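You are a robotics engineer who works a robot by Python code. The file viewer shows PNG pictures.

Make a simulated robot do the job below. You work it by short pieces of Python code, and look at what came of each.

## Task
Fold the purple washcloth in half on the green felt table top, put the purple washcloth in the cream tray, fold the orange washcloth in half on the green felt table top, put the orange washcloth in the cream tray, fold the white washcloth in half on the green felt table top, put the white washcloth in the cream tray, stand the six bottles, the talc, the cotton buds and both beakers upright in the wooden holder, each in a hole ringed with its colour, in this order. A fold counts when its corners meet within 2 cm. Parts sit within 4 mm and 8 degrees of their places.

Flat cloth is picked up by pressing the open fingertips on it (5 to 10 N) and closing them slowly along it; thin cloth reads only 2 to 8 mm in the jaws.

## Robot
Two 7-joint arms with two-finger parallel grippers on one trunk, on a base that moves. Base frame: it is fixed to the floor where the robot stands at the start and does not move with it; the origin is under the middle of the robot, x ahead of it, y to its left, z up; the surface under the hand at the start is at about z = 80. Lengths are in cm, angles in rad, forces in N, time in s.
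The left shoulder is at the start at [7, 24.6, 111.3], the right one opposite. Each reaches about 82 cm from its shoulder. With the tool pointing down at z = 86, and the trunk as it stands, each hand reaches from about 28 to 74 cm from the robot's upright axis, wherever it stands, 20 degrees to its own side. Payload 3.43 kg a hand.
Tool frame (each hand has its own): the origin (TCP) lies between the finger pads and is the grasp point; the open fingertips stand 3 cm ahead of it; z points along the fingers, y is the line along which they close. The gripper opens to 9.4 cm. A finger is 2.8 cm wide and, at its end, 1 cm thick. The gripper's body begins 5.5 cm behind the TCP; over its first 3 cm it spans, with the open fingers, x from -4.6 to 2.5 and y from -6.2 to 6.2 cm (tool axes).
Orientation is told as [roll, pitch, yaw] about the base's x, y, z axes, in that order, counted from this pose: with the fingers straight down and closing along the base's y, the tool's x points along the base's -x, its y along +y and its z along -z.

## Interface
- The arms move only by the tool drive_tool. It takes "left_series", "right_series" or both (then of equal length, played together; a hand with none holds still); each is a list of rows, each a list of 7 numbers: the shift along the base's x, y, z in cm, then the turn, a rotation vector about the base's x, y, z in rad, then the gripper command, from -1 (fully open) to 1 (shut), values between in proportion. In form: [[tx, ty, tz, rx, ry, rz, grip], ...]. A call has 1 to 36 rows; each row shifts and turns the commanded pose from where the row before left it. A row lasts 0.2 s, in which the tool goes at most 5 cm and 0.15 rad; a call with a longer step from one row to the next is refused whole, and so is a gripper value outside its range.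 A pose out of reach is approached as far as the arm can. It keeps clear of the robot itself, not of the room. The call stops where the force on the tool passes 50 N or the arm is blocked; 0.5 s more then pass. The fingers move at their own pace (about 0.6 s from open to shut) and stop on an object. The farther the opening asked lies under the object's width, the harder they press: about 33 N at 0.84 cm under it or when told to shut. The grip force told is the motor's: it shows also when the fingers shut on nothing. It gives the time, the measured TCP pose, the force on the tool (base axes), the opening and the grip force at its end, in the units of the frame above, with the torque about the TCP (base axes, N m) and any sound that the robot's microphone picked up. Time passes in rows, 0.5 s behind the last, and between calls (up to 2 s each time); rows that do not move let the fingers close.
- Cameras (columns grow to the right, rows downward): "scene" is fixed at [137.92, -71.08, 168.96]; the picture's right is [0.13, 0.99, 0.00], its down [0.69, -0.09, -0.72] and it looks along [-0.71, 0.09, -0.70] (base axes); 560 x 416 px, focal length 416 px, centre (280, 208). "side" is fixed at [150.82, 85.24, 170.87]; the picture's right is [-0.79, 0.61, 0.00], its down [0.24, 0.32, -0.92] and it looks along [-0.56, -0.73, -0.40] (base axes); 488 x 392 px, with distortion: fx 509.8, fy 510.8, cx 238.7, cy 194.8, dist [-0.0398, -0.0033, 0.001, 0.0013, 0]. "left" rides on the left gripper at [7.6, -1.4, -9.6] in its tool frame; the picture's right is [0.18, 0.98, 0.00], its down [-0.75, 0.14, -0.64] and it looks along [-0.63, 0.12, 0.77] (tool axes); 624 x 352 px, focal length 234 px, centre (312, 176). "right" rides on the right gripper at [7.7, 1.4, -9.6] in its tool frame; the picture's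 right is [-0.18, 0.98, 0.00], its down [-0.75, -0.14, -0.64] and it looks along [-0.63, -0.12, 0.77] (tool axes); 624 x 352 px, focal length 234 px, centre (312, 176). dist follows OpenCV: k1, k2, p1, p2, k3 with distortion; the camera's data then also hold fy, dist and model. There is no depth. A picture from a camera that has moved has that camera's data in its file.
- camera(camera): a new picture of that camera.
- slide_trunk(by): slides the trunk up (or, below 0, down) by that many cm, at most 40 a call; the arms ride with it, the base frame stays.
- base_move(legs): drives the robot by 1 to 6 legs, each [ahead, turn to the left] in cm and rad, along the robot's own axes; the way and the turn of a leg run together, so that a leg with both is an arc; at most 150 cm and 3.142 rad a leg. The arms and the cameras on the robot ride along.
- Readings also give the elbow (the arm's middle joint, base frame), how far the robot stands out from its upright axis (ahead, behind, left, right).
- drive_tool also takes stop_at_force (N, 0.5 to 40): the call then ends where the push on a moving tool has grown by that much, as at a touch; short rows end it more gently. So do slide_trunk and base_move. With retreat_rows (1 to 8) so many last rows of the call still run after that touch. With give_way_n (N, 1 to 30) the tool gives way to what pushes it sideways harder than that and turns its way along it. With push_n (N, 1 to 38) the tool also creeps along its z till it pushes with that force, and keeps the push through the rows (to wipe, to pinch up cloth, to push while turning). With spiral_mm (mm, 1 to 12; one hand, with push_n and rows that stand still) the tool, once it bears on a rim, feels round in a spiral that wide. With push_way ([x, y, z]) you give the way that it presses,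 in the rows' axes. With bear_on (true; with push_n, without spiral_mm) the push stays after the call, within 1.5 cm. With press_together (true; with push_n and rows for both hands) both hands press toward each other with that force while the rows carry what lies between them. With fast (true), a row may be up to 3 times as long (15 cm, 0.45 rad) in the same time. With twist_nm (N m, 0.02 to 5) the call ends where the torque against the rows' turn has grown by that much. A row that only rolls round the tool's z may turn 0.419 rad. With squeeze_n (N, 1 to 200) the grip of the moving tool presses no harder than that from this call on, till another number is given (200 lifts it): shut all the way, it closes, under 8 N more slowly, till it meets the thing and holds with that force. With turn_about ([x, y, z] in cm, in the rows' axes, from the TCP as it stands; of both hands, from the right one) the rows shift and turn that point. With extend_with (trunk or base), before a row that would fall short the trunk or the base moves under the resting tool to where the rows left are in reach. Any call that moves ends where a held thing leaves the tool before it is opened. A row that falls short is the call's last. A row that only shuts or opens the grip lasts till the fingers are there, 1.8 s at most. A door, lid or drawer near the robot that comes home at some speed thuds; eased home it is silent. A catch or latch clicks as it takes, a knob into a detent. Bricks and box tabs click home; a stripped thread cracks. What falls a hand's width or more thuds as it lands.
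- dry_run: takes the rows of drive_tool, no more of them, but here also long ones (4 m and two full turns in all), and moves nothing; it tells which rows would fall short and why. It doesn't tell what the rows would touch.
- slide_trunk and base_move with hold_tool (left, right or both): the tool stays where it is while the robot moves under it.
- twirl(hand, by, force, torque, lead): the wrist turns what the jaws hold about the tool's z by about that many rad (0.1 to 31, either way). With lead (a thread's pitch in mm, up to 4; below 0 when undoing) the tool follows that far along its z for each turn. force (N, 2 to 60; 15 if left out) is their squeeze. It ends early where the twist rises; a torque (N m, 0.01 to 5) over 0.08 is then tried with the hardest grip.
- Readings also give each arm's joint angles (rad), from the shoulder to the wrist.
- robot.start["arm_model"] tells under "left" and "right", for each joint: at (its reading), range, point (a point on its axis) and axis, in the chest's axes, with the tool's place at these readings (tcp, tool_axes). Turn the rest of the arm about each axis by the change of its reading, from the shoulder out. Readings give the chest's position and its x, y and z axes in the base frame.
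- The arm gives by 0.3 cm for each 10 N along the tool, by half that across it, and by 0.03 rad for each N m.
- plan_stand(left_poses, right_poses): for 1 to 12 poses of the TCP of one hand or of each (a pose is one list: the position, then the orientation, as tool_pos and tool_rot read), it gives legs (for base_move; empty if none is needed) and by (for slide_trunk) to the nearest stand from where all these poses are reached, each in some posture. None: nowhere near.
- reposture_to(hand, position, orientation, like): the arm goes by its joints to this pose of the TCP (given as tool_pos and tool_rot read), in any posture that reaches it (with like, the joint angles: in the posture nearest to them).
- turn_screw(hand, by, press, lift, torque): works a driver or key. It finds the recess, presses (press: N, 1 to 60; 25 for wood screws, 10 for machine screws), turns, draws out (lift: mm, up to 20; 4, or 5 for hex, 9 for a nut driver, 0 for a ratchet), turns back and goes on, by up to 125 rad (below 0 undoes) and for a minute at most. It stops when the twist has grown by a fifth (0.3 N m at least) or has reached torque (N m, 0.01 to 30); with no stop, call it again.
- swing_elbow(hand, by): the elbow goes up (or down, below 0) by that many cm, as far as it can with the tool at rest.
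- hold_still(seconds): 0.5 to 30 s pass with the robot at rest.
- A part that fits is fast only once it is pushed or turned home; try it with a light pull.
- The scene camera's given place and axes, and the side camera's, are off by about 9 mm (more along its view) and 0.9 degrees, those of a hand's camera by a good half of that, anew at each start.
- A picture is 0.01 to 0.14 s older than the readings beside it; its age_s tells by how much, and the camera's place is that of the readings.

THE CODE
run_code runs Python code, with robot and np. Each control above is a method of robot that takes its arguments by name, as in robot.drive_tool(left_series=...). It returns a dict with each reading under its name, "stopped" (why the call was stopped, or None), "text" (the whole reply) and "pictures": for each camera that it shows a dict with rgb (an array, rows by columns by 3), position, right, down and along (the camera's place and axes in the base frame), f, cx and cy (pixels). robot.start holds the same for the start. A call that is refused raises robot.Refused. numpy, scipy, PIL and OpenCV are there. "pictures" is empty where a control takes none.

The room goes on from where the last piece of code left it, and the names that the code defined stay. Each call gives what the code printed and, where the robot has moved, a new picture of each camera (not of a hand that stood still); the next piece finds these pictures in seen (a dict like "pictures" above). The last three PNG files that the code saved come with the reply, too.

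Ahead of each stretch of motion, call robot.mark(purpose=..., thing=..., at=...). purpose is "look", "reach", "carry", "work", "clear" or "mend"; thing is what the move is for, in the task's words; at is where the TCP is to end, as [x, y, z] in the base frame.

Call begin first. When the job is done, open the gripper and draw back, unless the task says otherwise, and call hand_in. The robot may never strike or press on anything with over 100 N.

Request:
begin()

```text
The code runs in /workdir/runs/start0.
t: 0.0
left_tool_pos: [55.61, -2.14, 109.97]
left_tool_rot: [0.0, 0.0, 0.0]
left_contact_force: [0.0, 0.0, 0.0]
left_moment: [0.0, 0.0, 0.0]
left_finger_gap: 9.4
left_grasp_force: 0.1
left_joint angles: [2.395, -0.223, 0.593, 0.953, 0.288, -1.747, 1.152]
left_elbow: [27.8, 16.6, 130.1]
right_tool_pos: [40.56, -45.42, 113.99]
right_tool_rot: [-0.002, 0.0, -0.002]
right_contact_force: [0.0, 0.0, 0.0]
right_moment: [0.0, 0.0, 0.0]
right_finger_gap: 9.4
right_grasp_force: 0.1
right_joint angles: [2.958, -0.047, -0.648, 1.735, 0.6, -1.536, -0.227]
right_elbow: [14.6, -25.1, 139.4]
trunk travel left (down, up): [-69.3, 14.7]
robot x, y, heading: [0.21, 0.02, 0.005]
stands out: [61.0, 27.0, 31.0, 52.0]
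chest position: [0.01, -0.02, 111.32]
chest axes: [[1.0, 0.0, -0.0001], [0.0, 1.0, 0.0002], [0.0001, -0.0002, 1.0]]
at 0 s; pictures: scene, right, left, side
```

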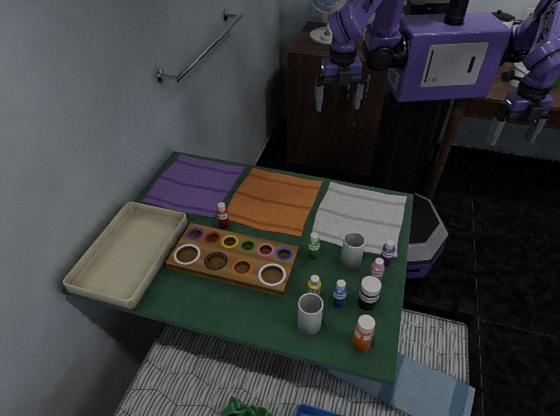

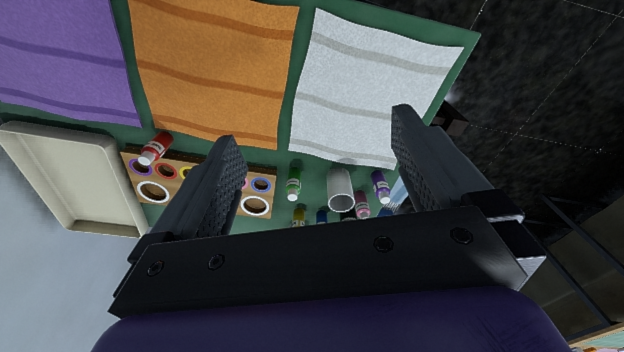

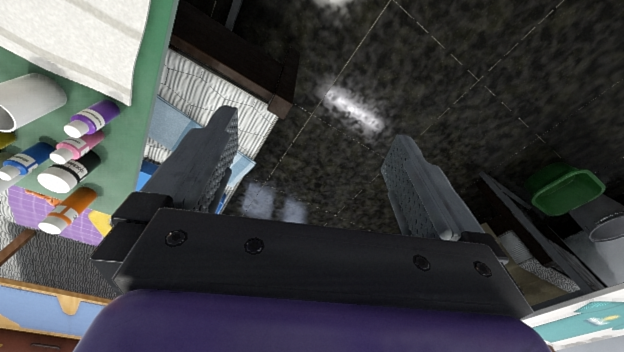

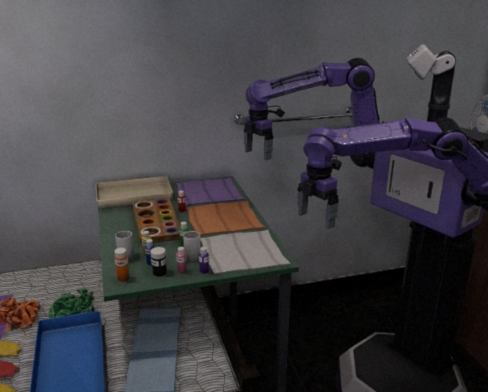

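```python
import cv2, pickle
from PIL import Image
S=robot.start
print(S.keys())
for k,v in S['pictures'].items():
    print(k,{a:(b if a!='rgb' else b.shape) for a,b in v.items()})
print(S['arm_model'])
def save(rgb,name,sc=3,box=None,gain=1.0):
    if box is not None:
        x0,y0,x1,y1=box; rgb=rgb[y0:y1,x0:x1]
    im=cv2.resize(rgb,None,fx=sc,fy=sc,interpolation=cv2.INTER_CUBIC)
    if gain!=1.0: im=np.clip(im.astype(float)*gain,0,255).astype(np.uint8)
    Image.fromarray(im).save(name)
P0=S['pictures']
save(P0['scene']['rgb'],'a.png',4,(50,140,430,400),1.4)
save(P0['right']['rgb'],'b.png',2.5)
save(P0['side']['rgb'],'c.png',5,(80,160,320,310),1.4)
```

```text
dict_keys(['stopped', 'text', 't', 'left_tool_pos', 'left_tool_rot', 'left_contact_force', 'left_moment', 'left_finger_gap', 'left_grasp_force', 'left_joint angles', 'left_elbow', 'right_tool_pos', 'right_tool_rot', 'right_contact_force', 'right_moment', 'right_finger_gap', 'right_grasp_force', 'right_joint angles', 'right_elbow', 'trunk travel left (down, up)', 'robot x, y, heading', 'stands out', 'chest position', 'chest axes', 'pictures', 'arm_model'])
scene {'position': array([137.92, -71.08, 168.96]), 'right': array([0.1264, 0.992 , 0.    ]), 'down': array([ 0.6933, -0.0884, -0.7152]), 'along': array([-0.7095,  0.0904, -0.6989]), 'f': 415.6, 'cx': 280.0, 'cy': 208.0, 'age_s': 0.032, 'rgb': (416, 560, 3)}
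right {'position': array([ 32.88, -44.03, 123.7 ]), 'right': array([ 0.1851,  0.9827, -0.0011]), 'down': array([ 0.7532, -0.1412,  0.6425]), 'along': array([ 0.6312, -0.1198, -0.7663]), 'f': 233.9, 'cx': 312.0, 'cy': 176.0, 'age_s': 0.022, 'rgb': (352, 624, 3)}
left {'position': array([ 47.91,  -3.55, 119.67]), 'right': array([-0.1834,  0.983 ,  0.    ]), 'down': array([0.753 , 0.1405, 0.6429]), 'along': array([ 0.6319,  0.1179, -0.766 ]), 'f': 233.9, 'cx': 312.0, 'cy': 176.0, 'age_s': 0.016, 'rgb': (352, 624, 3)}
side {'position': array([150.82,  85.24, 170.87]), 'right': array([-0.7917,  0.6109,  0.    ]), 'down': array([ 0.2446,  0.317 , -0.9163]), 'along': array([-0.5598, -0.7255, -0.4004]), 'f': 509.8, 'cx': 238.7, 'cy': 194.8, 'fy': 510.8, 'dist': array([-0.0398, -0.0033,  0.001 ,  0.0013,  0.    ]), 'model': 'radial', 'age_s': 0.039, 'rgb': (392, 488, 3)}
{'left': {'at': [2.39389, -0.2227, 0.59341, 0.95225, 0.2878, -1.74725, 1.15227], 'range': [[-1.15192, 2.96706], [-0.40143, 2.56563], [-2.56563, 2.56563], [0.03491, 2.51327], [-2.86234, 2.86234], [-2.86234, 2.86234], [-3.00197, 3.00197]], 'point': [[6.99, 17.72, 0.01], [6.99, 24.65, 0.0], [12.74, 22.73, 6.22], [27.74, 16.64, 18.77], [37.12, 10.91, 20.36], [55.58, -2.11, 17.67], [55.58, -2.11, 12.17]], 'axis': [[0.0, -1.0, 0.0002], [-0.7333, 0.0001, 0.6799], [-0.6631, 0.2208, -0.7153], [0.5346, 0.8085, -0.246], [-0.8114, 0.5725, 0.1182], [-0.7915, -0.3514, 0.5], [-0.0003, 0.0001, 1.0]], 'slides': [False, False, False, False, False, False, False], 'tcp': [55.58, -2.11, -1.33], 'tool_axes': [[-1.0, 0.0006, -0.0003], [0.0006, 1.0, -0.0001], [0.0003, -0.0001, -1.0]]}, 'right': {'at': [2.95886, -0.0466, -0.64804, 1.73486, 0.60092, -1.53537, -0.22637], 'range': [[-1.15192, 2.96706], [-0.40143, 2.56563], [-2.56563, 2.56563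], [0.03491, 2.51327], [-2.86234, 2.86234], [-2.86234, 2.86234], [-3.00197, 3.00197]], 'point': [[6.99, -17.69, 0.01], [6.99, -24.61, 0.01], [8.56, -24.21, 8.54], [14.58, -25.05, 28.11], [23.5, -31.65, 27.97], [40.54, -45.36, 21.7], [40.54, -45.37, 16.2]], 'axis': [[0.0, -1.0, 0.0002], [0.9834, 0.0, -0.1815], [0.1813, 0.0467, 0.9823], [0.5869, 0.7964, -0.1462], [0.7489, -0.6025, -0.2759], [-0.1953, -0.8445, -0.4987], [-0.0003, -0.0017, -1.0]], 'slides': [False, False, False, False, False, False, False], 'tcp': [40.53, -45.39, 2.7], 'tool_axes': [[-1.0, 0.0009, 0.0003], [0.0009, 1.0, -0.0017], [-0.0003, -0.0017, -1.0]]}}
at 0 s; pictures: a.png, b.png, c.png
```

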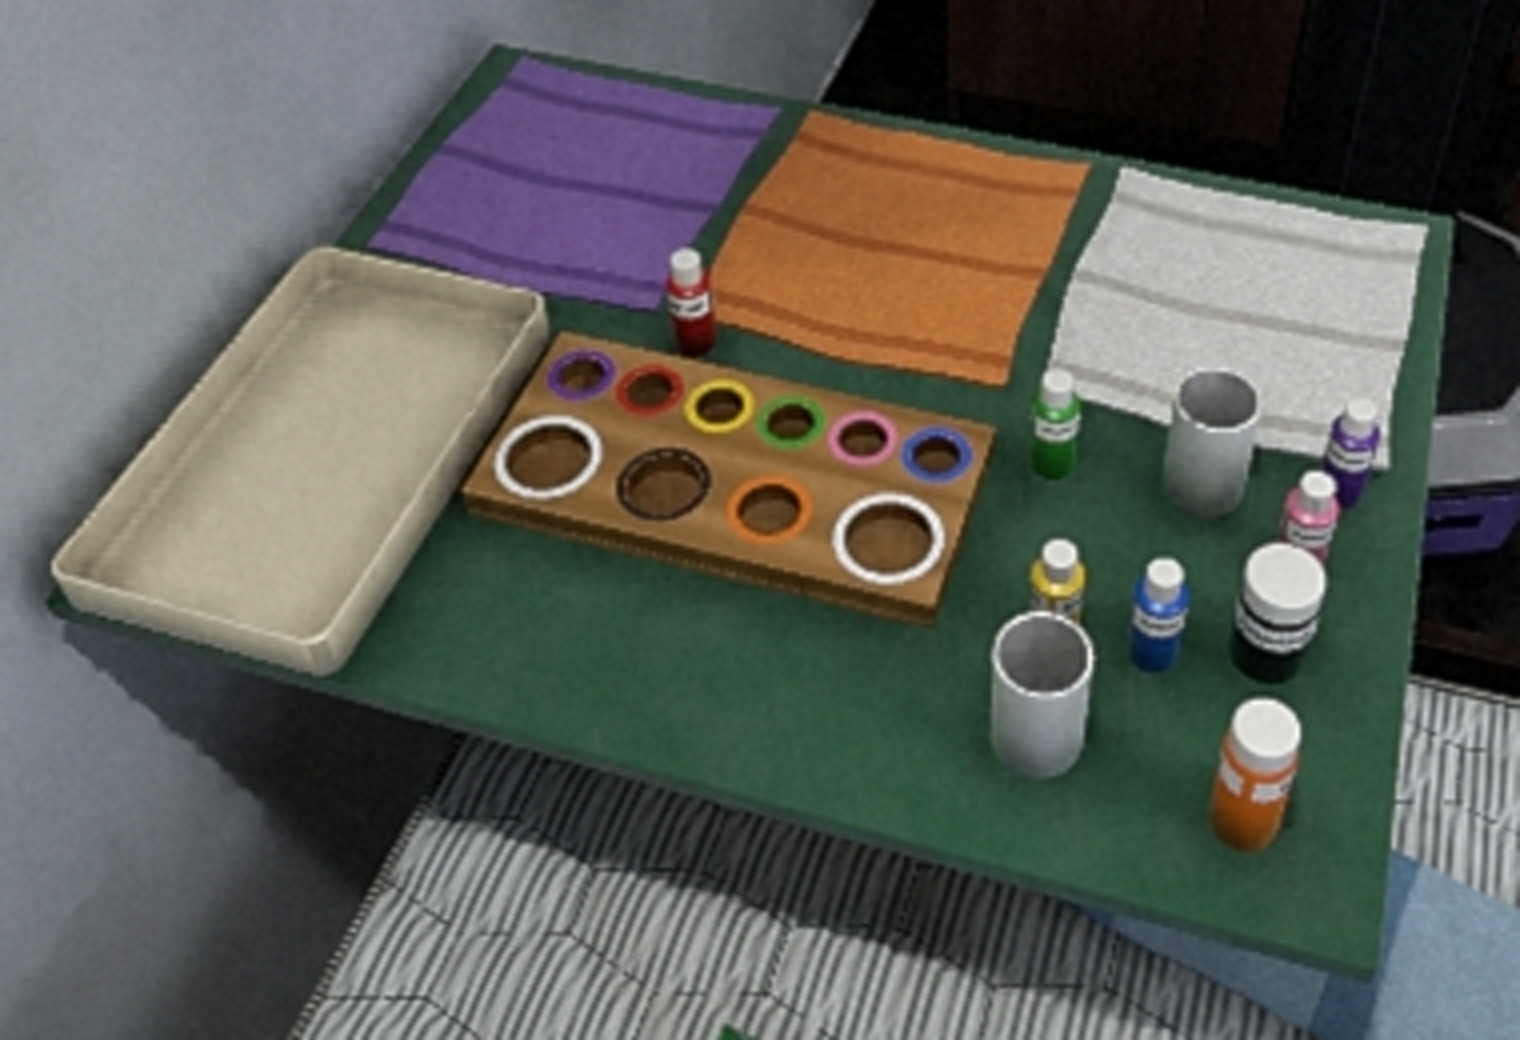

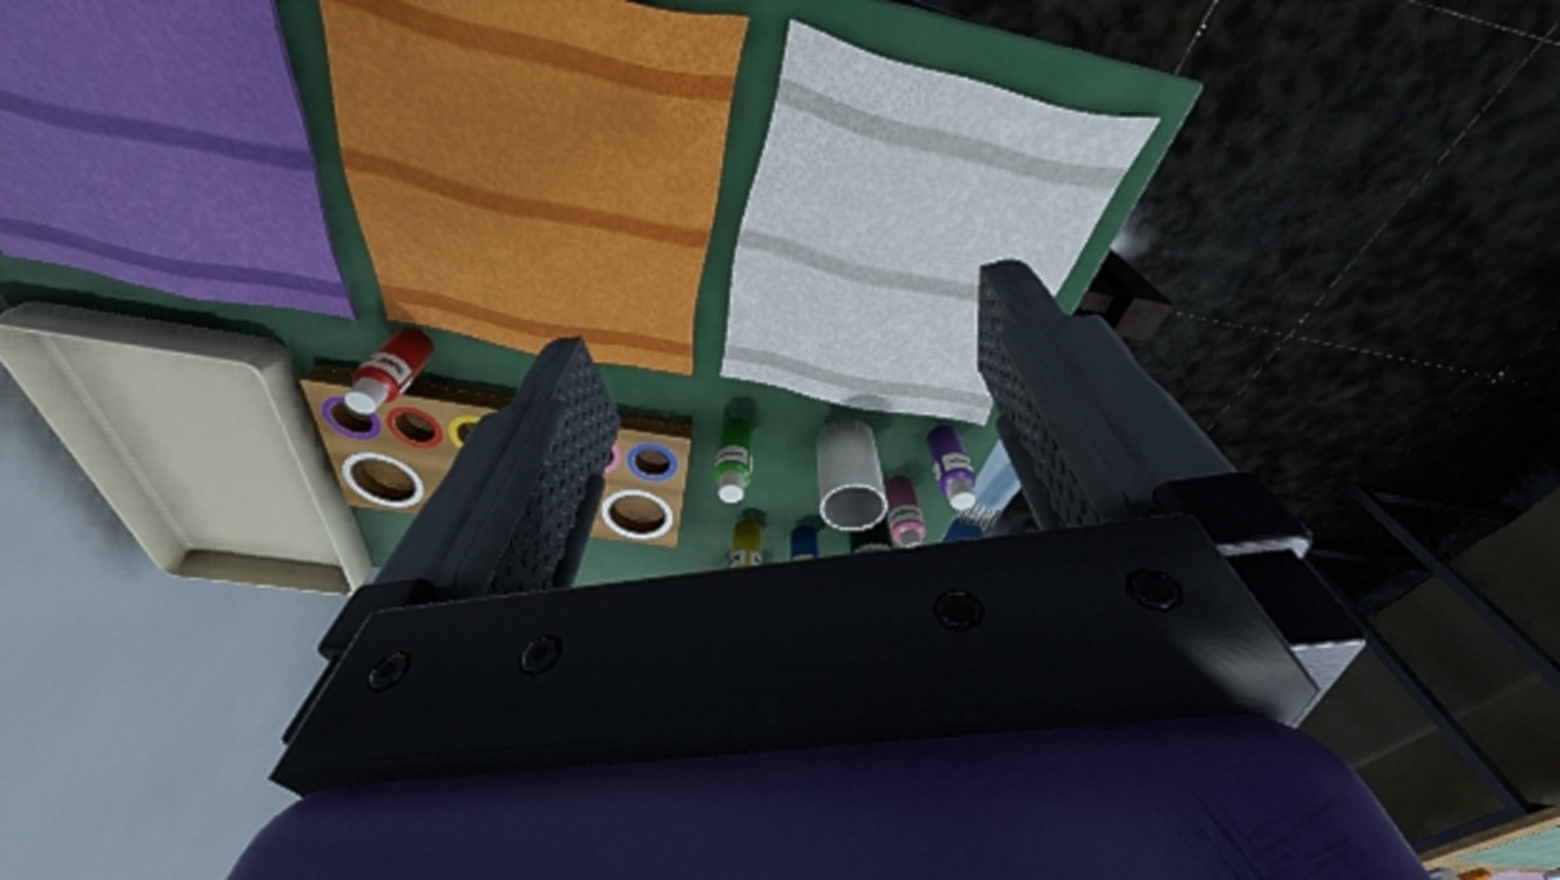

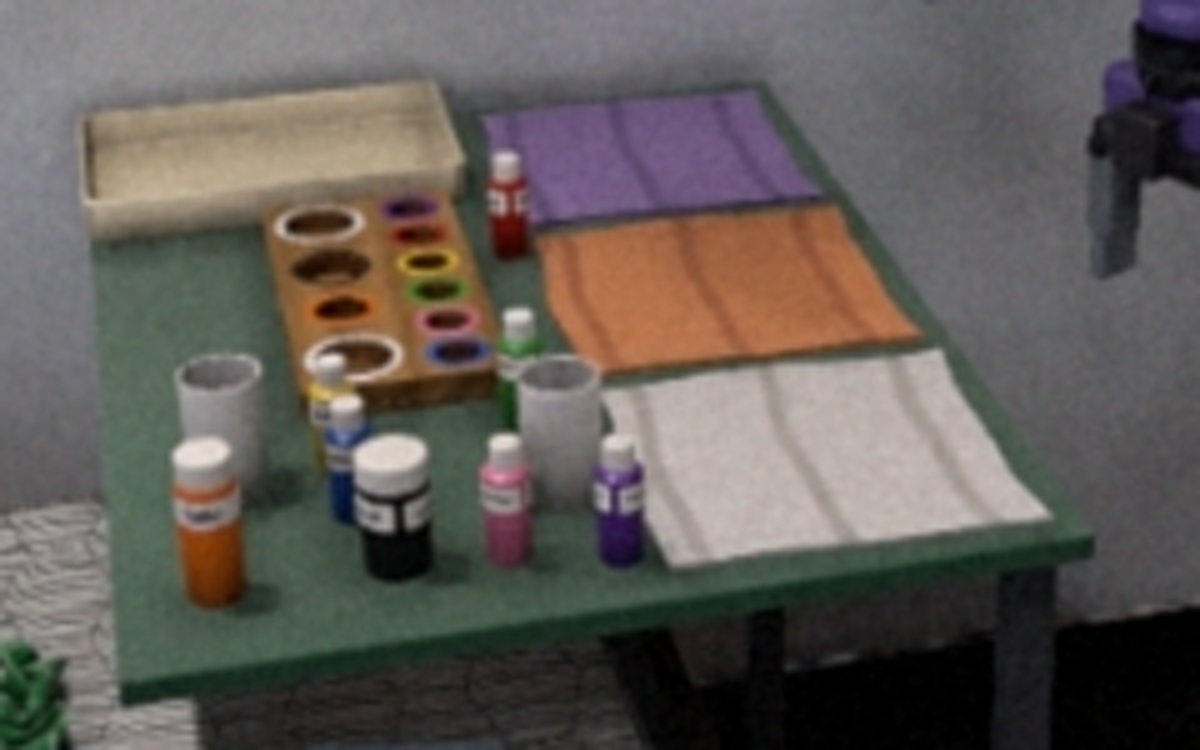

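```python
from scipy.spatial.transform import Rotation as Rot
from scipy.optimize import least_squares
def snap(cam,n=4):
    ims=[];p=None
    for i in range(n):
        p=robot.camera(camera=cam)['pictures'][cam]; ims.append(p['rgb'].astype(float))
    p=dict(p); p['rgb']=np.clip(np.mean(ims,0)+.5,0,255).astype(np.uint8); return p
def Rc(c): return np.array([c['right'],c['down'],c['along']])
def ray(c,u,v):
    fy=c.get('fy',c['f'])
    if 'dist' in c:
        K=np.array([[c['f'],0,c['cx']],[0,fy,c['cy']],[0,0,1]])
        x,y=cv2.undistortPoints(np.array([[[u,v]]],float),K,np.array(c['dist'],float))[0,0]
    else: x,y=(u-c['cx'])/c['f'],(v-c['cy'])/fy
    d=Rc(c).T@np.array([x,y,1.]); return d/np.linalg.norm(d)
def onz(c,u,v,z):
    d=ray(c,u,v); p=np.array(c['position']); return p+d*(z-p[2])/d[2]
def proj(c,P):
    P=np.atleast_2d(np.array(P,float)); q=(P-np.array(c['position']))@Rc(c).T
    x=q[:,0]/q[:,2]; y=q[:,1]/q[:,2]
    if 'dist' in c:
        k1,k2,p1,p2,k3=c['dist']; r2=x*x+y*y; f=1+k1*r2+k2*r2**2+k3*r2**3
        x,y=x*f+2*p1*x*y+p2*(r2+2*x*x), y*f+p1*(r2+2*y*y)+2*p2*x*y
    return np.stack([c['f']*x+c['cx'],c.get('fy',c['f'])*y+c['cy']],1)
def tri(obs):
    A=np.zeros((3,3));b=np.zeros(3)
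    for c,u,v in obs:
        d=ray(c,u,v);M=np.eye(3)-np.outer(d,d);A+=M;b+=M@np.array(c['position'])
    P=np.linalg.solve(A,b)
    return P,[np.round(proj(c,P)[0]-[u,v],1) for c,u,v in obs]
np.set_printoptions(precision=2,suppress=True,linewidth=160)
A0={k:snap(k,8) for k in ['scene','side','right','left']}
def ortho(c,z,x0,x1,y0,y1,s=10,gain=1.0,grid=5):
    # picture: right = +y... rows = +x (as the scene camera sees it)
    ys=np.arange(y0,y1,1/s); xs=np.arange(x0,x1,1/s)
    Y,X=np.meshgrid(ys,xs); P=np.stack([X.ravel(),Y.ravel(),np.full(X.size,z)],1)
    uv=proj(c,P).astype(np.float32)
    im=cv2.remap(c['rgb'],uv[:,0].reshape(X.shape),uv[:,1].reshape(X.shape),cv2.INTER_CUBIC)
    im=np.clip(im*float(gain),0,255).astype(np.uint8)
    if grid:
        ov=im.copy()
        for x in np.arange(np.ceil(x0/grid)*grid,x1,grid):
            r=int(round((x-x0)*s)); cv2.line(ov,(0,r),(im.shape[1],r),(0,255,255),1)
        for y in np.arange(np.ceil(y0/grid)*grid,y1,grid):
            r=int(round((y-y0)*s)); cv2.line(ov,(r,0),(r,im.shape[0]),(0,255,255),1)
        im=cv2.addWeighted(im,.7,ov,.3,0)
        for x in np.arange(np.ceil(x0/grid)*grid,x1,grid):
            r=int(round((x-x0)*s)); cv2.putText(im,'%g'%x,(2,r-2),0,.4,(255,255,0),1)
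        for y in np.arange(np.ceil(y0/grid)*grid,y1,grid):
            r=int(round((y-y0)*s)); cv2.putText(im,'%g'%y,(r+2,12),0,.4,(255,255,0),1)
    return im
def sc(u,v): return (A0['scene'],50+(u+.5)/4-.5,140+(v+.5)/4-.5)
def rt(u,v): return (A0['right'],(u+.5)/2.5-.5,(v+.5)/2.5-.5)
def sd(u,v): return (A0['side'],80+(u+.5)/5-.5,160+(v+.5)/5-.5)
for n,o in dict(tabNL=[sc(1452,217),rt(1202,85),sd(1093,537)],wNL=[sc(1428,227),rt(1161,118),sd(1052,517)],wNR=[sc(1120,168),rt(791,19),sd(942,350)],oNL=[sc(1091,164),rt(749,16),sd(922,337)],oFL=[sc(1008,381),rt(692,374),sd(608,373)],pFL=[sc(658,308),rt(356,318),sd(535,224)],wFL=[sc(1388,465),rt(985,423),sd(670,567)],tabFL=[sc(1376,968),sd(122,688)],tabNR=[sc(497,45),sd(764,82)]).items():
    print(n,*tri(o))
save(A0['scene']['rgb'],'a.png',4,(50,140,430,400),1.4)
save(A0['left']['rgb'],'b.png',5,(0,0,220,280))
save(A0['side']['rgb'],'c.png',5,(80,160,320,310),1.4)
```

```text
tabNL [ 45.49 -17.9   79.93] [array([-3.9, -1.9]), array([2.5, 6.3]), array([1.5, 2.4])]
wNL [ 46.87 -20.5   80.6 ] [array([-3.9, -2.3]), array([2.2, 6.4]), array([1.4, 2.7])]
wNR [ 37.04 -43.31  80.94] [array([-4.3, -2.6]), array([6. , 6.8]), array([1.2, 1.8])]
oNL [ 36.6  -45.74  81.08] [array([-4.6, -2.1]), array([6.4, 8.3]), array([1.9, 1.4])]
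oFL [ 59.52 -55.97  81.23] [array([-3.8, -2.1]), array([4.4, 1.2]), array([-0.1,  1.1])]
pFL [ 49.49 -80.64  81.72] [array([-4. , -2.1]), array([6.5, 2.9]), array([1.5, 0.8])]
wFL [ 70.58 -31.32  80.84] [array([-2.8, -0.7]), array([1.1, 3.1]), array([1.5, 1.7])]
tabFL [104.05 -42.32  80.42] [array([0.2, 1.5]), array([ 0.8, -0.6])]
tabNR [ 17.46 -92.72  82.97] [array([-0.1, -1. ]), array([-0.4,  0.7])]
at 0 s; pictures: a.png, b.png, c.png
```

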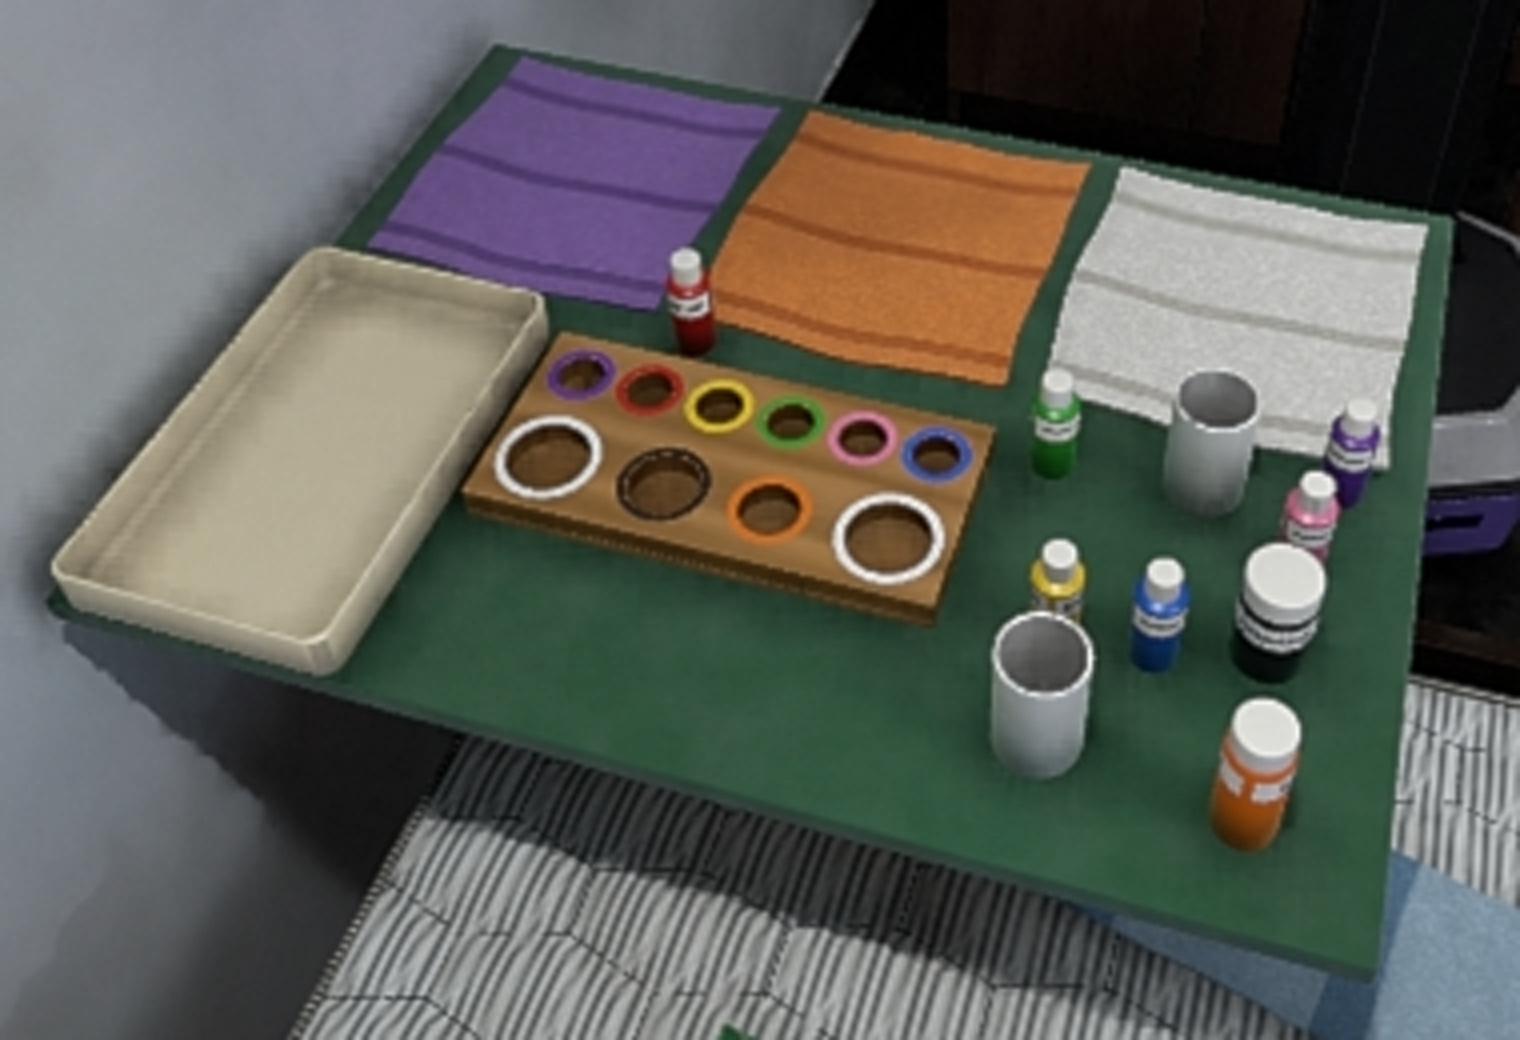

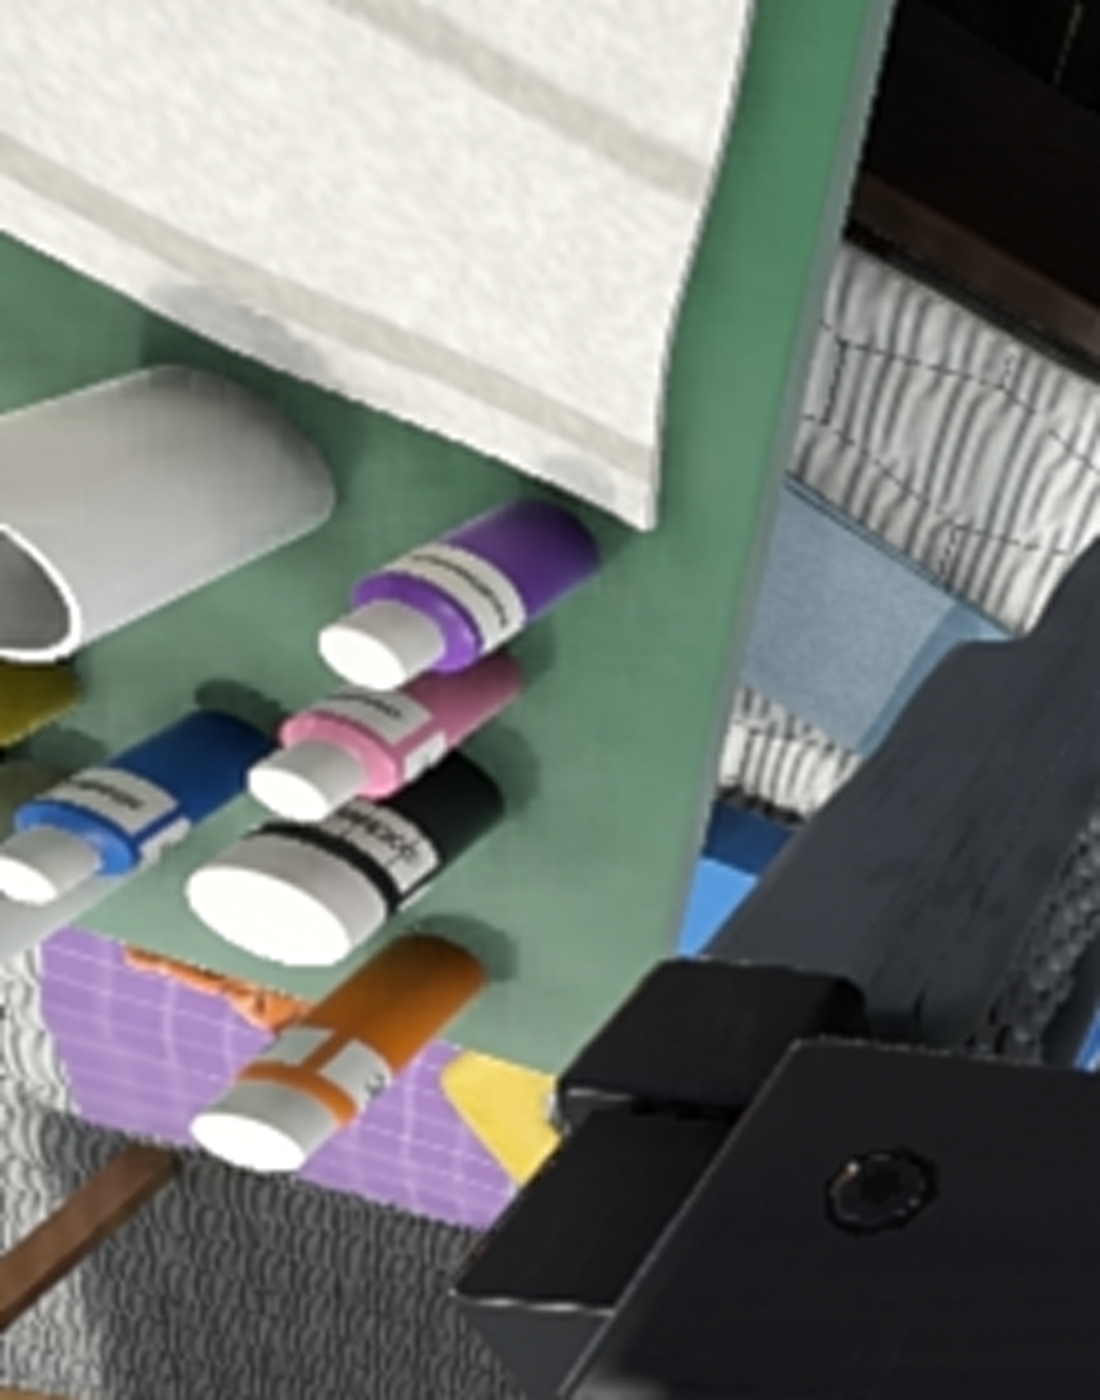

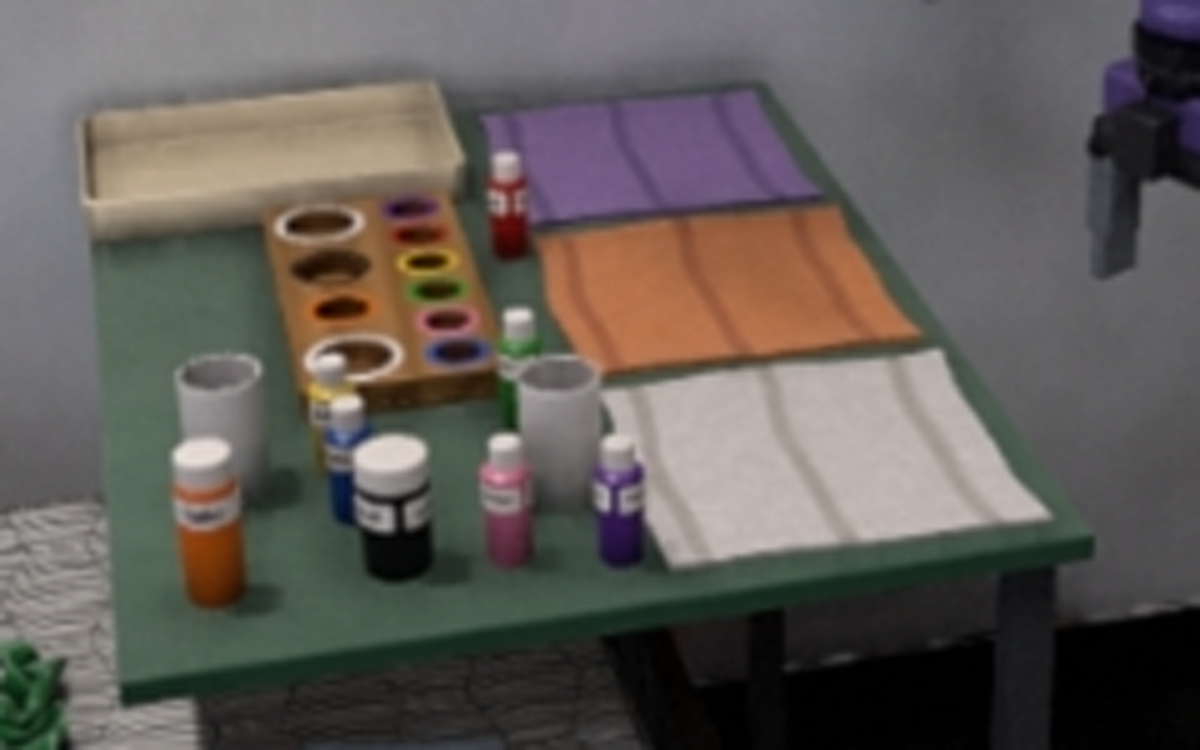

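```python
for k in A0: A0[k]['name']=k
_snap=snap
def snap(cam,n=4):
    p=_snap(cam,n); p['name']=cam; return p
CAL={k:np.zeros(6) for k in A0}
def cor(c,cal=None):
    if c.get('done'): return c
    d=(cal or CAL)[c['name']]; R=Rc(c); R=Rot.from_matrix(R).as_matrix()
    R2=Rot.from_rotvec(d[3:]).as_matrix()@R
    o=dict(c); o['position']=np.array(c['position'])+R.T@d[:3]; o['right'],o['down'],o['along']=R2; o['done']=True
    return o
def lf(u,v): return (A0['left'],(u+.5)/5-.5,(v+.5)/5-.5)
PT=dict(
tabNL=('T',[sc(1452,217),rt(1202,85),sd(1093,537)]),
wNL=('C',[sc(1428,227),rt(1161,118),sd(1052,517)]),
wNR=('C',[sc(1120,168),rt(791,19),sd(942,350)]),
oNL=('C',[sc(1091,164),rt(749,16),sd(922,337)]),
oNR=('C',[sc(808,111),sd(838,208)]),
pNL=('C',[sc(781,108),sd(823,196)]),
pNR=('C',[sc(522,58),sd(755,91)]),
pFR=('C',[sc(368,245),sd(481,116)]),
oFL=('C',[sc(1008,381),rt(692,374),sd(608,373)]),
pFL=('C',[sc(658,308),rt(356,318),sd(535,224)]),
wFL=('C',[sc(1388,465),rt(985,423),sd(670,567),lf(655,528)]),
tabFL=('T',[sc(1376,968),sd(122,686)]),
tabNR=('T',[sc(497,45),sd(764,82)]),
hpur=('H',[sc(581,375),rt(352,417),sd(411,207)]),
hred=('H',[sc(650,390),rt(415,427),sd(420,234)]),
hyel=('H',[sc(719,406),sd(428,261)]),
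hgre=('H',[sc(790,422),sd(438,290)]),
hpin=('H',[sc(862,438),sd(448,320)]),
hblu=('H',[sc(937,454),rt(652,462),sd(458,352)]),
hw1=('H',[sc(548,458),rt(383,480),sd(319,223)]),
hbla=('H',[sc(664,484),sd(331,266)]),
hora=('H',[sc(769,510),sd(342,308)]),
hw2=('H',[sc(888,539),rt(637,514),sd(353,356)]),
red=('B',[sc(686,259),rt(361,402),sd(506,156)]),
gre=('B',[sc(1059,381),rt(731,493),sd(519,314)]),
pur=('B',[sc(1362,410),rt(963,500),sd(619,440),lf(361,655)]),
pin=('B',[sc(1319,484),sd(506,440),lf(289,790)]),
blu=('B',[sc(1165,571),sd(346,401),lf(26,876)]),
yel=('B',[sc(1060,551),sd(329,358)]),
bla=(None,[sc(1285,574),sd(392,448),lf(270,915)]),
ora=(None,[sc(1267,726),sd(201,448),lf(248,1142)]),
bk1=('K',[sc(1216,398),rt(853,506),sd(559,373)]),
bk2=('K',[sc(1043,653),sd(219,372)]),
)
def BA(PT,zT=None,sig=0.5,verbose=True,extra=None):
    names=list(PT); cams=list(CAL)
    gs=sorted({PT[n][0] for n in names if PT[n][0]}-{'C'})
    P=np.array([tri([(cor(c),u,v) for c,u,v in PT[n][1]])[0] for n in names])
    g0=[np.mean([P[i,2] for i,n in enumerate(names) if PT[n][0]==g]) for g in gs]
    x0=np.r_[np.concatenate([CAL[k] for k in cams]),P.ravel(),g0]
    def f(x):
        cal={k:x[6*i:6*i+6] for i,k in enumerate(cams)}
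        P=x[24:24+3*len(names)].reshape(-1,3); G=dict(zip(gs,x[24+3*len(names):])); G['C']=G['T']+0.3
        r=[];cc={}
        for k in cams:
            s=1 if k in('scene','side') else .55
            r+=list(cal[k][:3]/(np.array([.5,.5,.9])*s))+list(cal[k][3:]/(0.009*s))
        for i,n in enumerate(names):
            for c,u,v in PT[n][1]:
                if id(c) not in cc: cc[id(c)]=cor(c,cal)
                r+=list((proj(cc[id(c)],P[i])[0]-[u,v])/sig)
            if PT[n][0]: r.append((P[i,2]-G[PT[n][0]])/.05)
        if zT: r.append((G['T']-zT[0])/zT[1])
        if extra: r+=list(extra(cal,dict(zip(names,P)),G))
        return np.array(r)
    s=least_squares(f,x0,loss='soft_l1',f_scale=2.0)
    x=s.x
    for i,k in enumerate(cams): CAL[k]=x[6*i:6*i+6].copy()
    P=dict(zip(names,x[24:24+3*len(names)].reshape(-1,3))); G=dict(zip(gs,x[24+3*len(names):]))
    if verbose:
        for k in cams: print(k,CAL[k][:3],np.degrees(CAL[k][3:]))
        print(G)
        for n in names: print(n,P[n],[tuple(np.round(proj(cor(c),P[n])[0]-[u,v],1).tolist()) for c,u,v in PT[n][1]])
    return P,G
W,G=BA(PT,(80,1.0))
Image.fromarray(ortho(cor(A0['scene']),G['T'],5,115,-130,-5,10,1.5)).save('a.png')
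```

```text
scene [-0.08  0.06 -2.01] [-0.27  0.95  0.87]
side [ 0.12 -0.12  0.88] [ 0.22 -0.24  0.02]
right [0.08 0.03 0.16] [-0.11  0.03 -0.29]
left [ 0.02 -0.12  0.01] [-0.15  0.12 -0.11]
{'B': np.float64(88.67387888804694), 'H': np.float64(82.47075573026748), 'K': np.float64(89.12794811103767), 'T': np.float64(80.18880646539782)}
tabNL [ 44.63 -18.49  80.15] [(-0.4, -0.1), (0.4, 0.3), (-0.0, -1.0)]
wNL [ 45.99 -20.93  80.5 ] [(-0.1, -0.1), (-0.1, 0.0), (0.2, 0.4)]
wNR [ 36.15 -43.89  80.49] [(0.3, -0.3), (-0.1, -0.0), (-0.3, 0.2)]
oNL [ 35.55 -46.34  80.49] [(-0.0, 0.1), (-0.1, 0.1), (0.7, -0.1)]
oNR [ 25.87 -69.31  80.48] [(0.2, -0.2), (-0.3, -0.4)]
pNL [ 25.39 -71.71  80.49] [(-0.0, 0.1), (0.1, -0.1)]
pNR [ 15.63 -94.49  80.49] [(0.0, -0.1), (-0.1, 0.0)]
pFR [  39.34 -104.96   80.49] [(-0.1, 0.1), (0.2, 0.0)]
oFL [ 59.05 -56.73  80.52] [(-0.2, 0.2), (0.3, -1.4), (-2.7, 0.3)]
pFL [ 48.81 -82.11  80.51] [(-0.1, 0.1), (0.2, -0.8), (-1.4, 0.2)]
wFL [ 69.82 -31.56  80.52] [(0.3, 0.9), (-0.2, -0.2), (0.4, 0.3), (-0.1, -0.1)]
tabFL [103.36 -42.62  80.15] [(0.5, -0.3), (-0.7, -1.7)]
tabNR [ 12.9  -96.9   80.18] [(0.2, -0.2), (-0.4, -0.4)]
hpur [ 56.9  -87.22  82.46] [(0.1, -0.1), (-0.1, 0.3), (0.1, 0.2)]
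hred [ 58.92 -82.33  82.47] [(-0.0, 0.0), (-0.0, 0.0), (0.0, 0.0)]
hyel [ 60.97 -77.5   82.47] [(-0.0, 0.1), (0.1, 0.1)]
hgre [ 62.96 -72.6   82.47] [(-0.0, 0.1), (0.1, -0.0)]
hpin [ 64.94 -67.73  82.47] [(0.0, 0.1), (0.1, -0.1)]
hblu [ 66.98 -62.8   82.48] [(-0.1, 0.3), (0.1, -0.1), (0.2, -0.2)]
hw1 [ 64.36 -89.22  82.46] [(-0.2, -0.2), (0.1, 0.2), (0.3, 0.0)]
hbla [ 67.57 -81.3   82.48] [(-0.1, 0.1), (0.2, 0.2)]
hora [ 70.46 -74.35  82.47] [(-0.0, -0.0), (-0.0, 0.1)]
hw2 [ 73.62 -66.73  82.47] [(-0.0, -0.1), (-0.0, 0.2), (0.2, 0.2)]
red [ 52.2  -79.15  88.66] [(0.0, -0.1), (-0.1, 0.3), (0.4, 0.1)]
gre [ 66.55 -54.63  88.67] [(-0.1, -0.2), (0.0, 0.2), (0.0, 0.1)]
pur [ 71.05 -35.47  88.67] [(-0.3, -0.4), (-0.1, -0.1), (-0.0, 0.1), (0.1, 0.2)]
pin [ 76.82 -40.    88.68] [(-0.4, -0.2), (-0.1, 0.0), (0.3, -0.0)]
blu [ 82.47 -50.78  88.67] [(0.3, 0.3), (0.2, 0.1), (-0.2, -0.1)]
yel [ 80.36 -56.87  88.68] [(-0.1, 0.3), (0.4, 0.1)]
bla [ 83.15 -43.69  88.49] [(0.1, -0.2), (-0.2, 0.4), (-0.1, -0.0)]
ora [ 94.23 -47.98  90.6 ] [(0.0, -0.0), (-0.1, -0.1), (0.1, -0.1)]
bk1 [ 69.56 -44.75  89.13] [(0.1, -0.1), (-0.2, 0.1), (0.1, 0.1)]
bk2 [ 87.57 -59.04  89.13] [(-0.0, 0.2), (0.2, -0.2)]
at 0 s; pictures: a.png
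```

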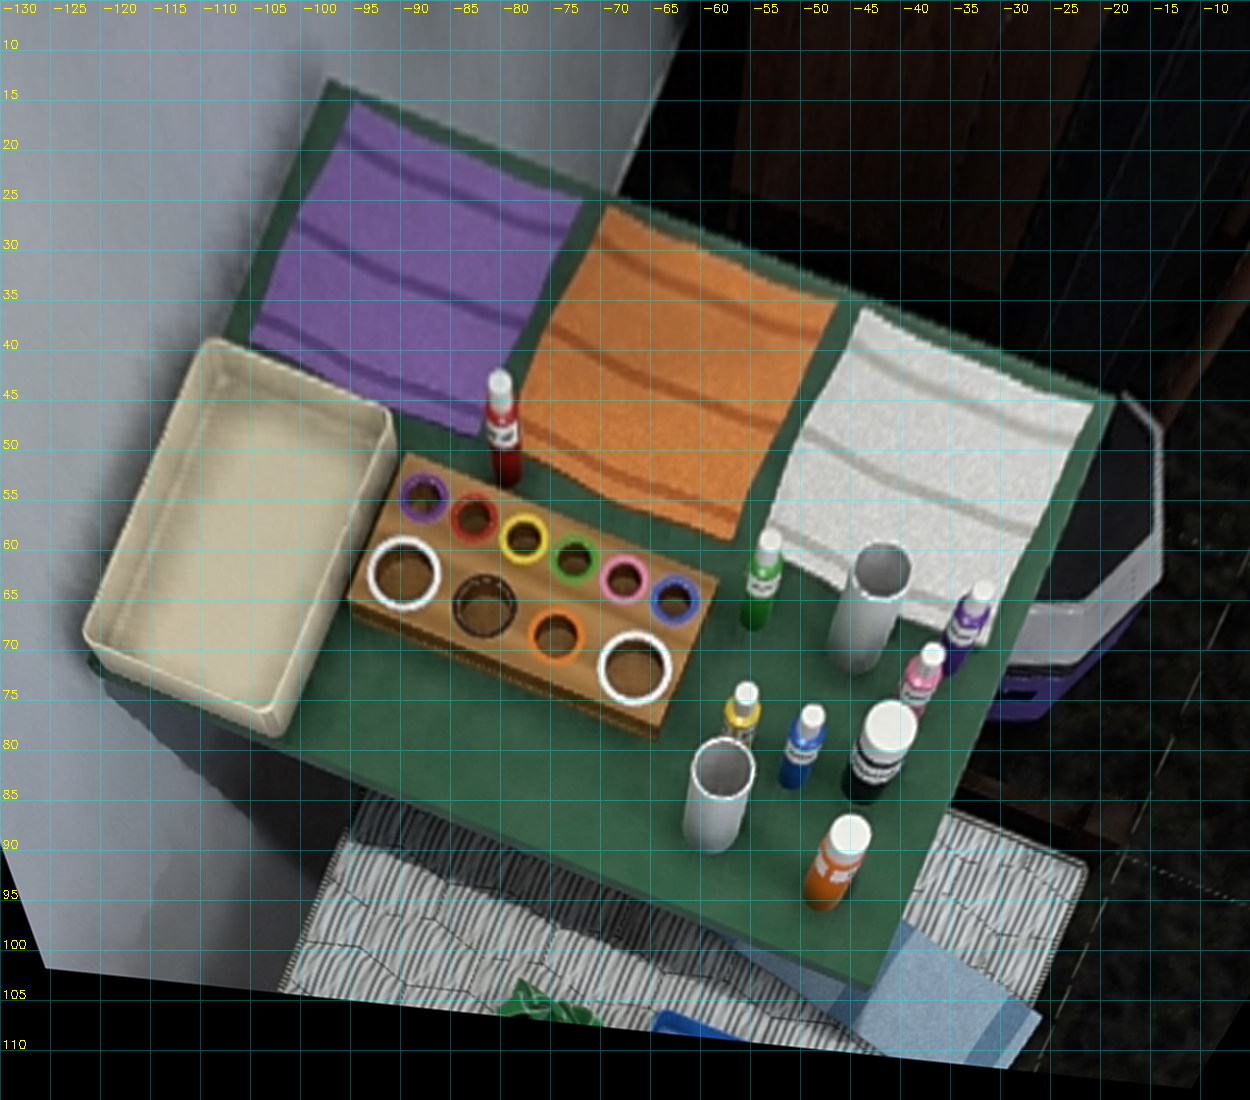

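```python
TH=-0.387
ea=np.array([np.cos(TH),np.sin(TH),0]); eb=np.array([-np.sin(TH),np.cos(TH),0]); ez=np.array([0,0,1.])
RT=np.array([ea,eb,ez])
def toT(p): return RT@np.array(p,float)
def toB(p): return RT.T@np.array(p,float)
for n in W: print(n,toT(W[n]))
def gam(rgb,g=.55): return (255*(rgb/255.)**g).astype(np.uint8)
save(gam(A0['scene']['rgb']),'a.png',2.5)
save(gam(A0['side']['rgb']),'b.png',3)
save(gam(A0['left']['rgb']),'c.png',2)
```

```text
tabNL [48.31 -0.28 80.15]
wNL [50.48 -2.03 80.5 ]
wNR [ 50.04 -27.    80.49]
oNL [ 50.41 -29.49  80.49]
oNR [ 50.11 -54.42  80.48]
pNL [ 50.57 -56.82  80.49]
pNR [ 50.14 -81.6   80.49]
pFR [ 76.05 -82.35  80.49]
oFL [ 76.09 -30.25  80.52]
pFL [ 76.19 -57.61  80.51]
wFL [76.57 -2.88 80.52]
tabFL [111.81  -0.46  80.15]
tabNR [ 48.52 -84.87  80.18]
hpur [ 85.61 -59.29  82.46]
hred [ 85.64 -54.    82.47]
hyel [ 85.71 -48.76  82.47]
hgre [ 85.7  -43.47  82.47]
hpin [ 85.7  -38.21  82.47]
hblu [ 85.72 -32.88  82.48]
hw1 [ 93.28 -58.33  82.46]
hbla [ 93.26 -49.79  82.48]
hora [ 93.31 -42.26  82.47]
hw2 [ 93.36 -34.01  82.47]
red [ 78.21 -53.59  88.66]
gre [ 82.25 -25.48  88.67]
pur [79.19 -6.03 88.67]
pin [86.24 -8.05 88.68]
blu [ 95.53 -15.9   88.67]
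yel [ 95.88 -22.33  88.68]
bla [93.49 -9.08 88.49]
ora [105.37  -8.86  90.6 ]
bk1 [ 81.3  -15.19  89.13]
bk2 [103.38 -21.62  89.13]
at 0 s; pictures: a.png, b.png, c.png
```

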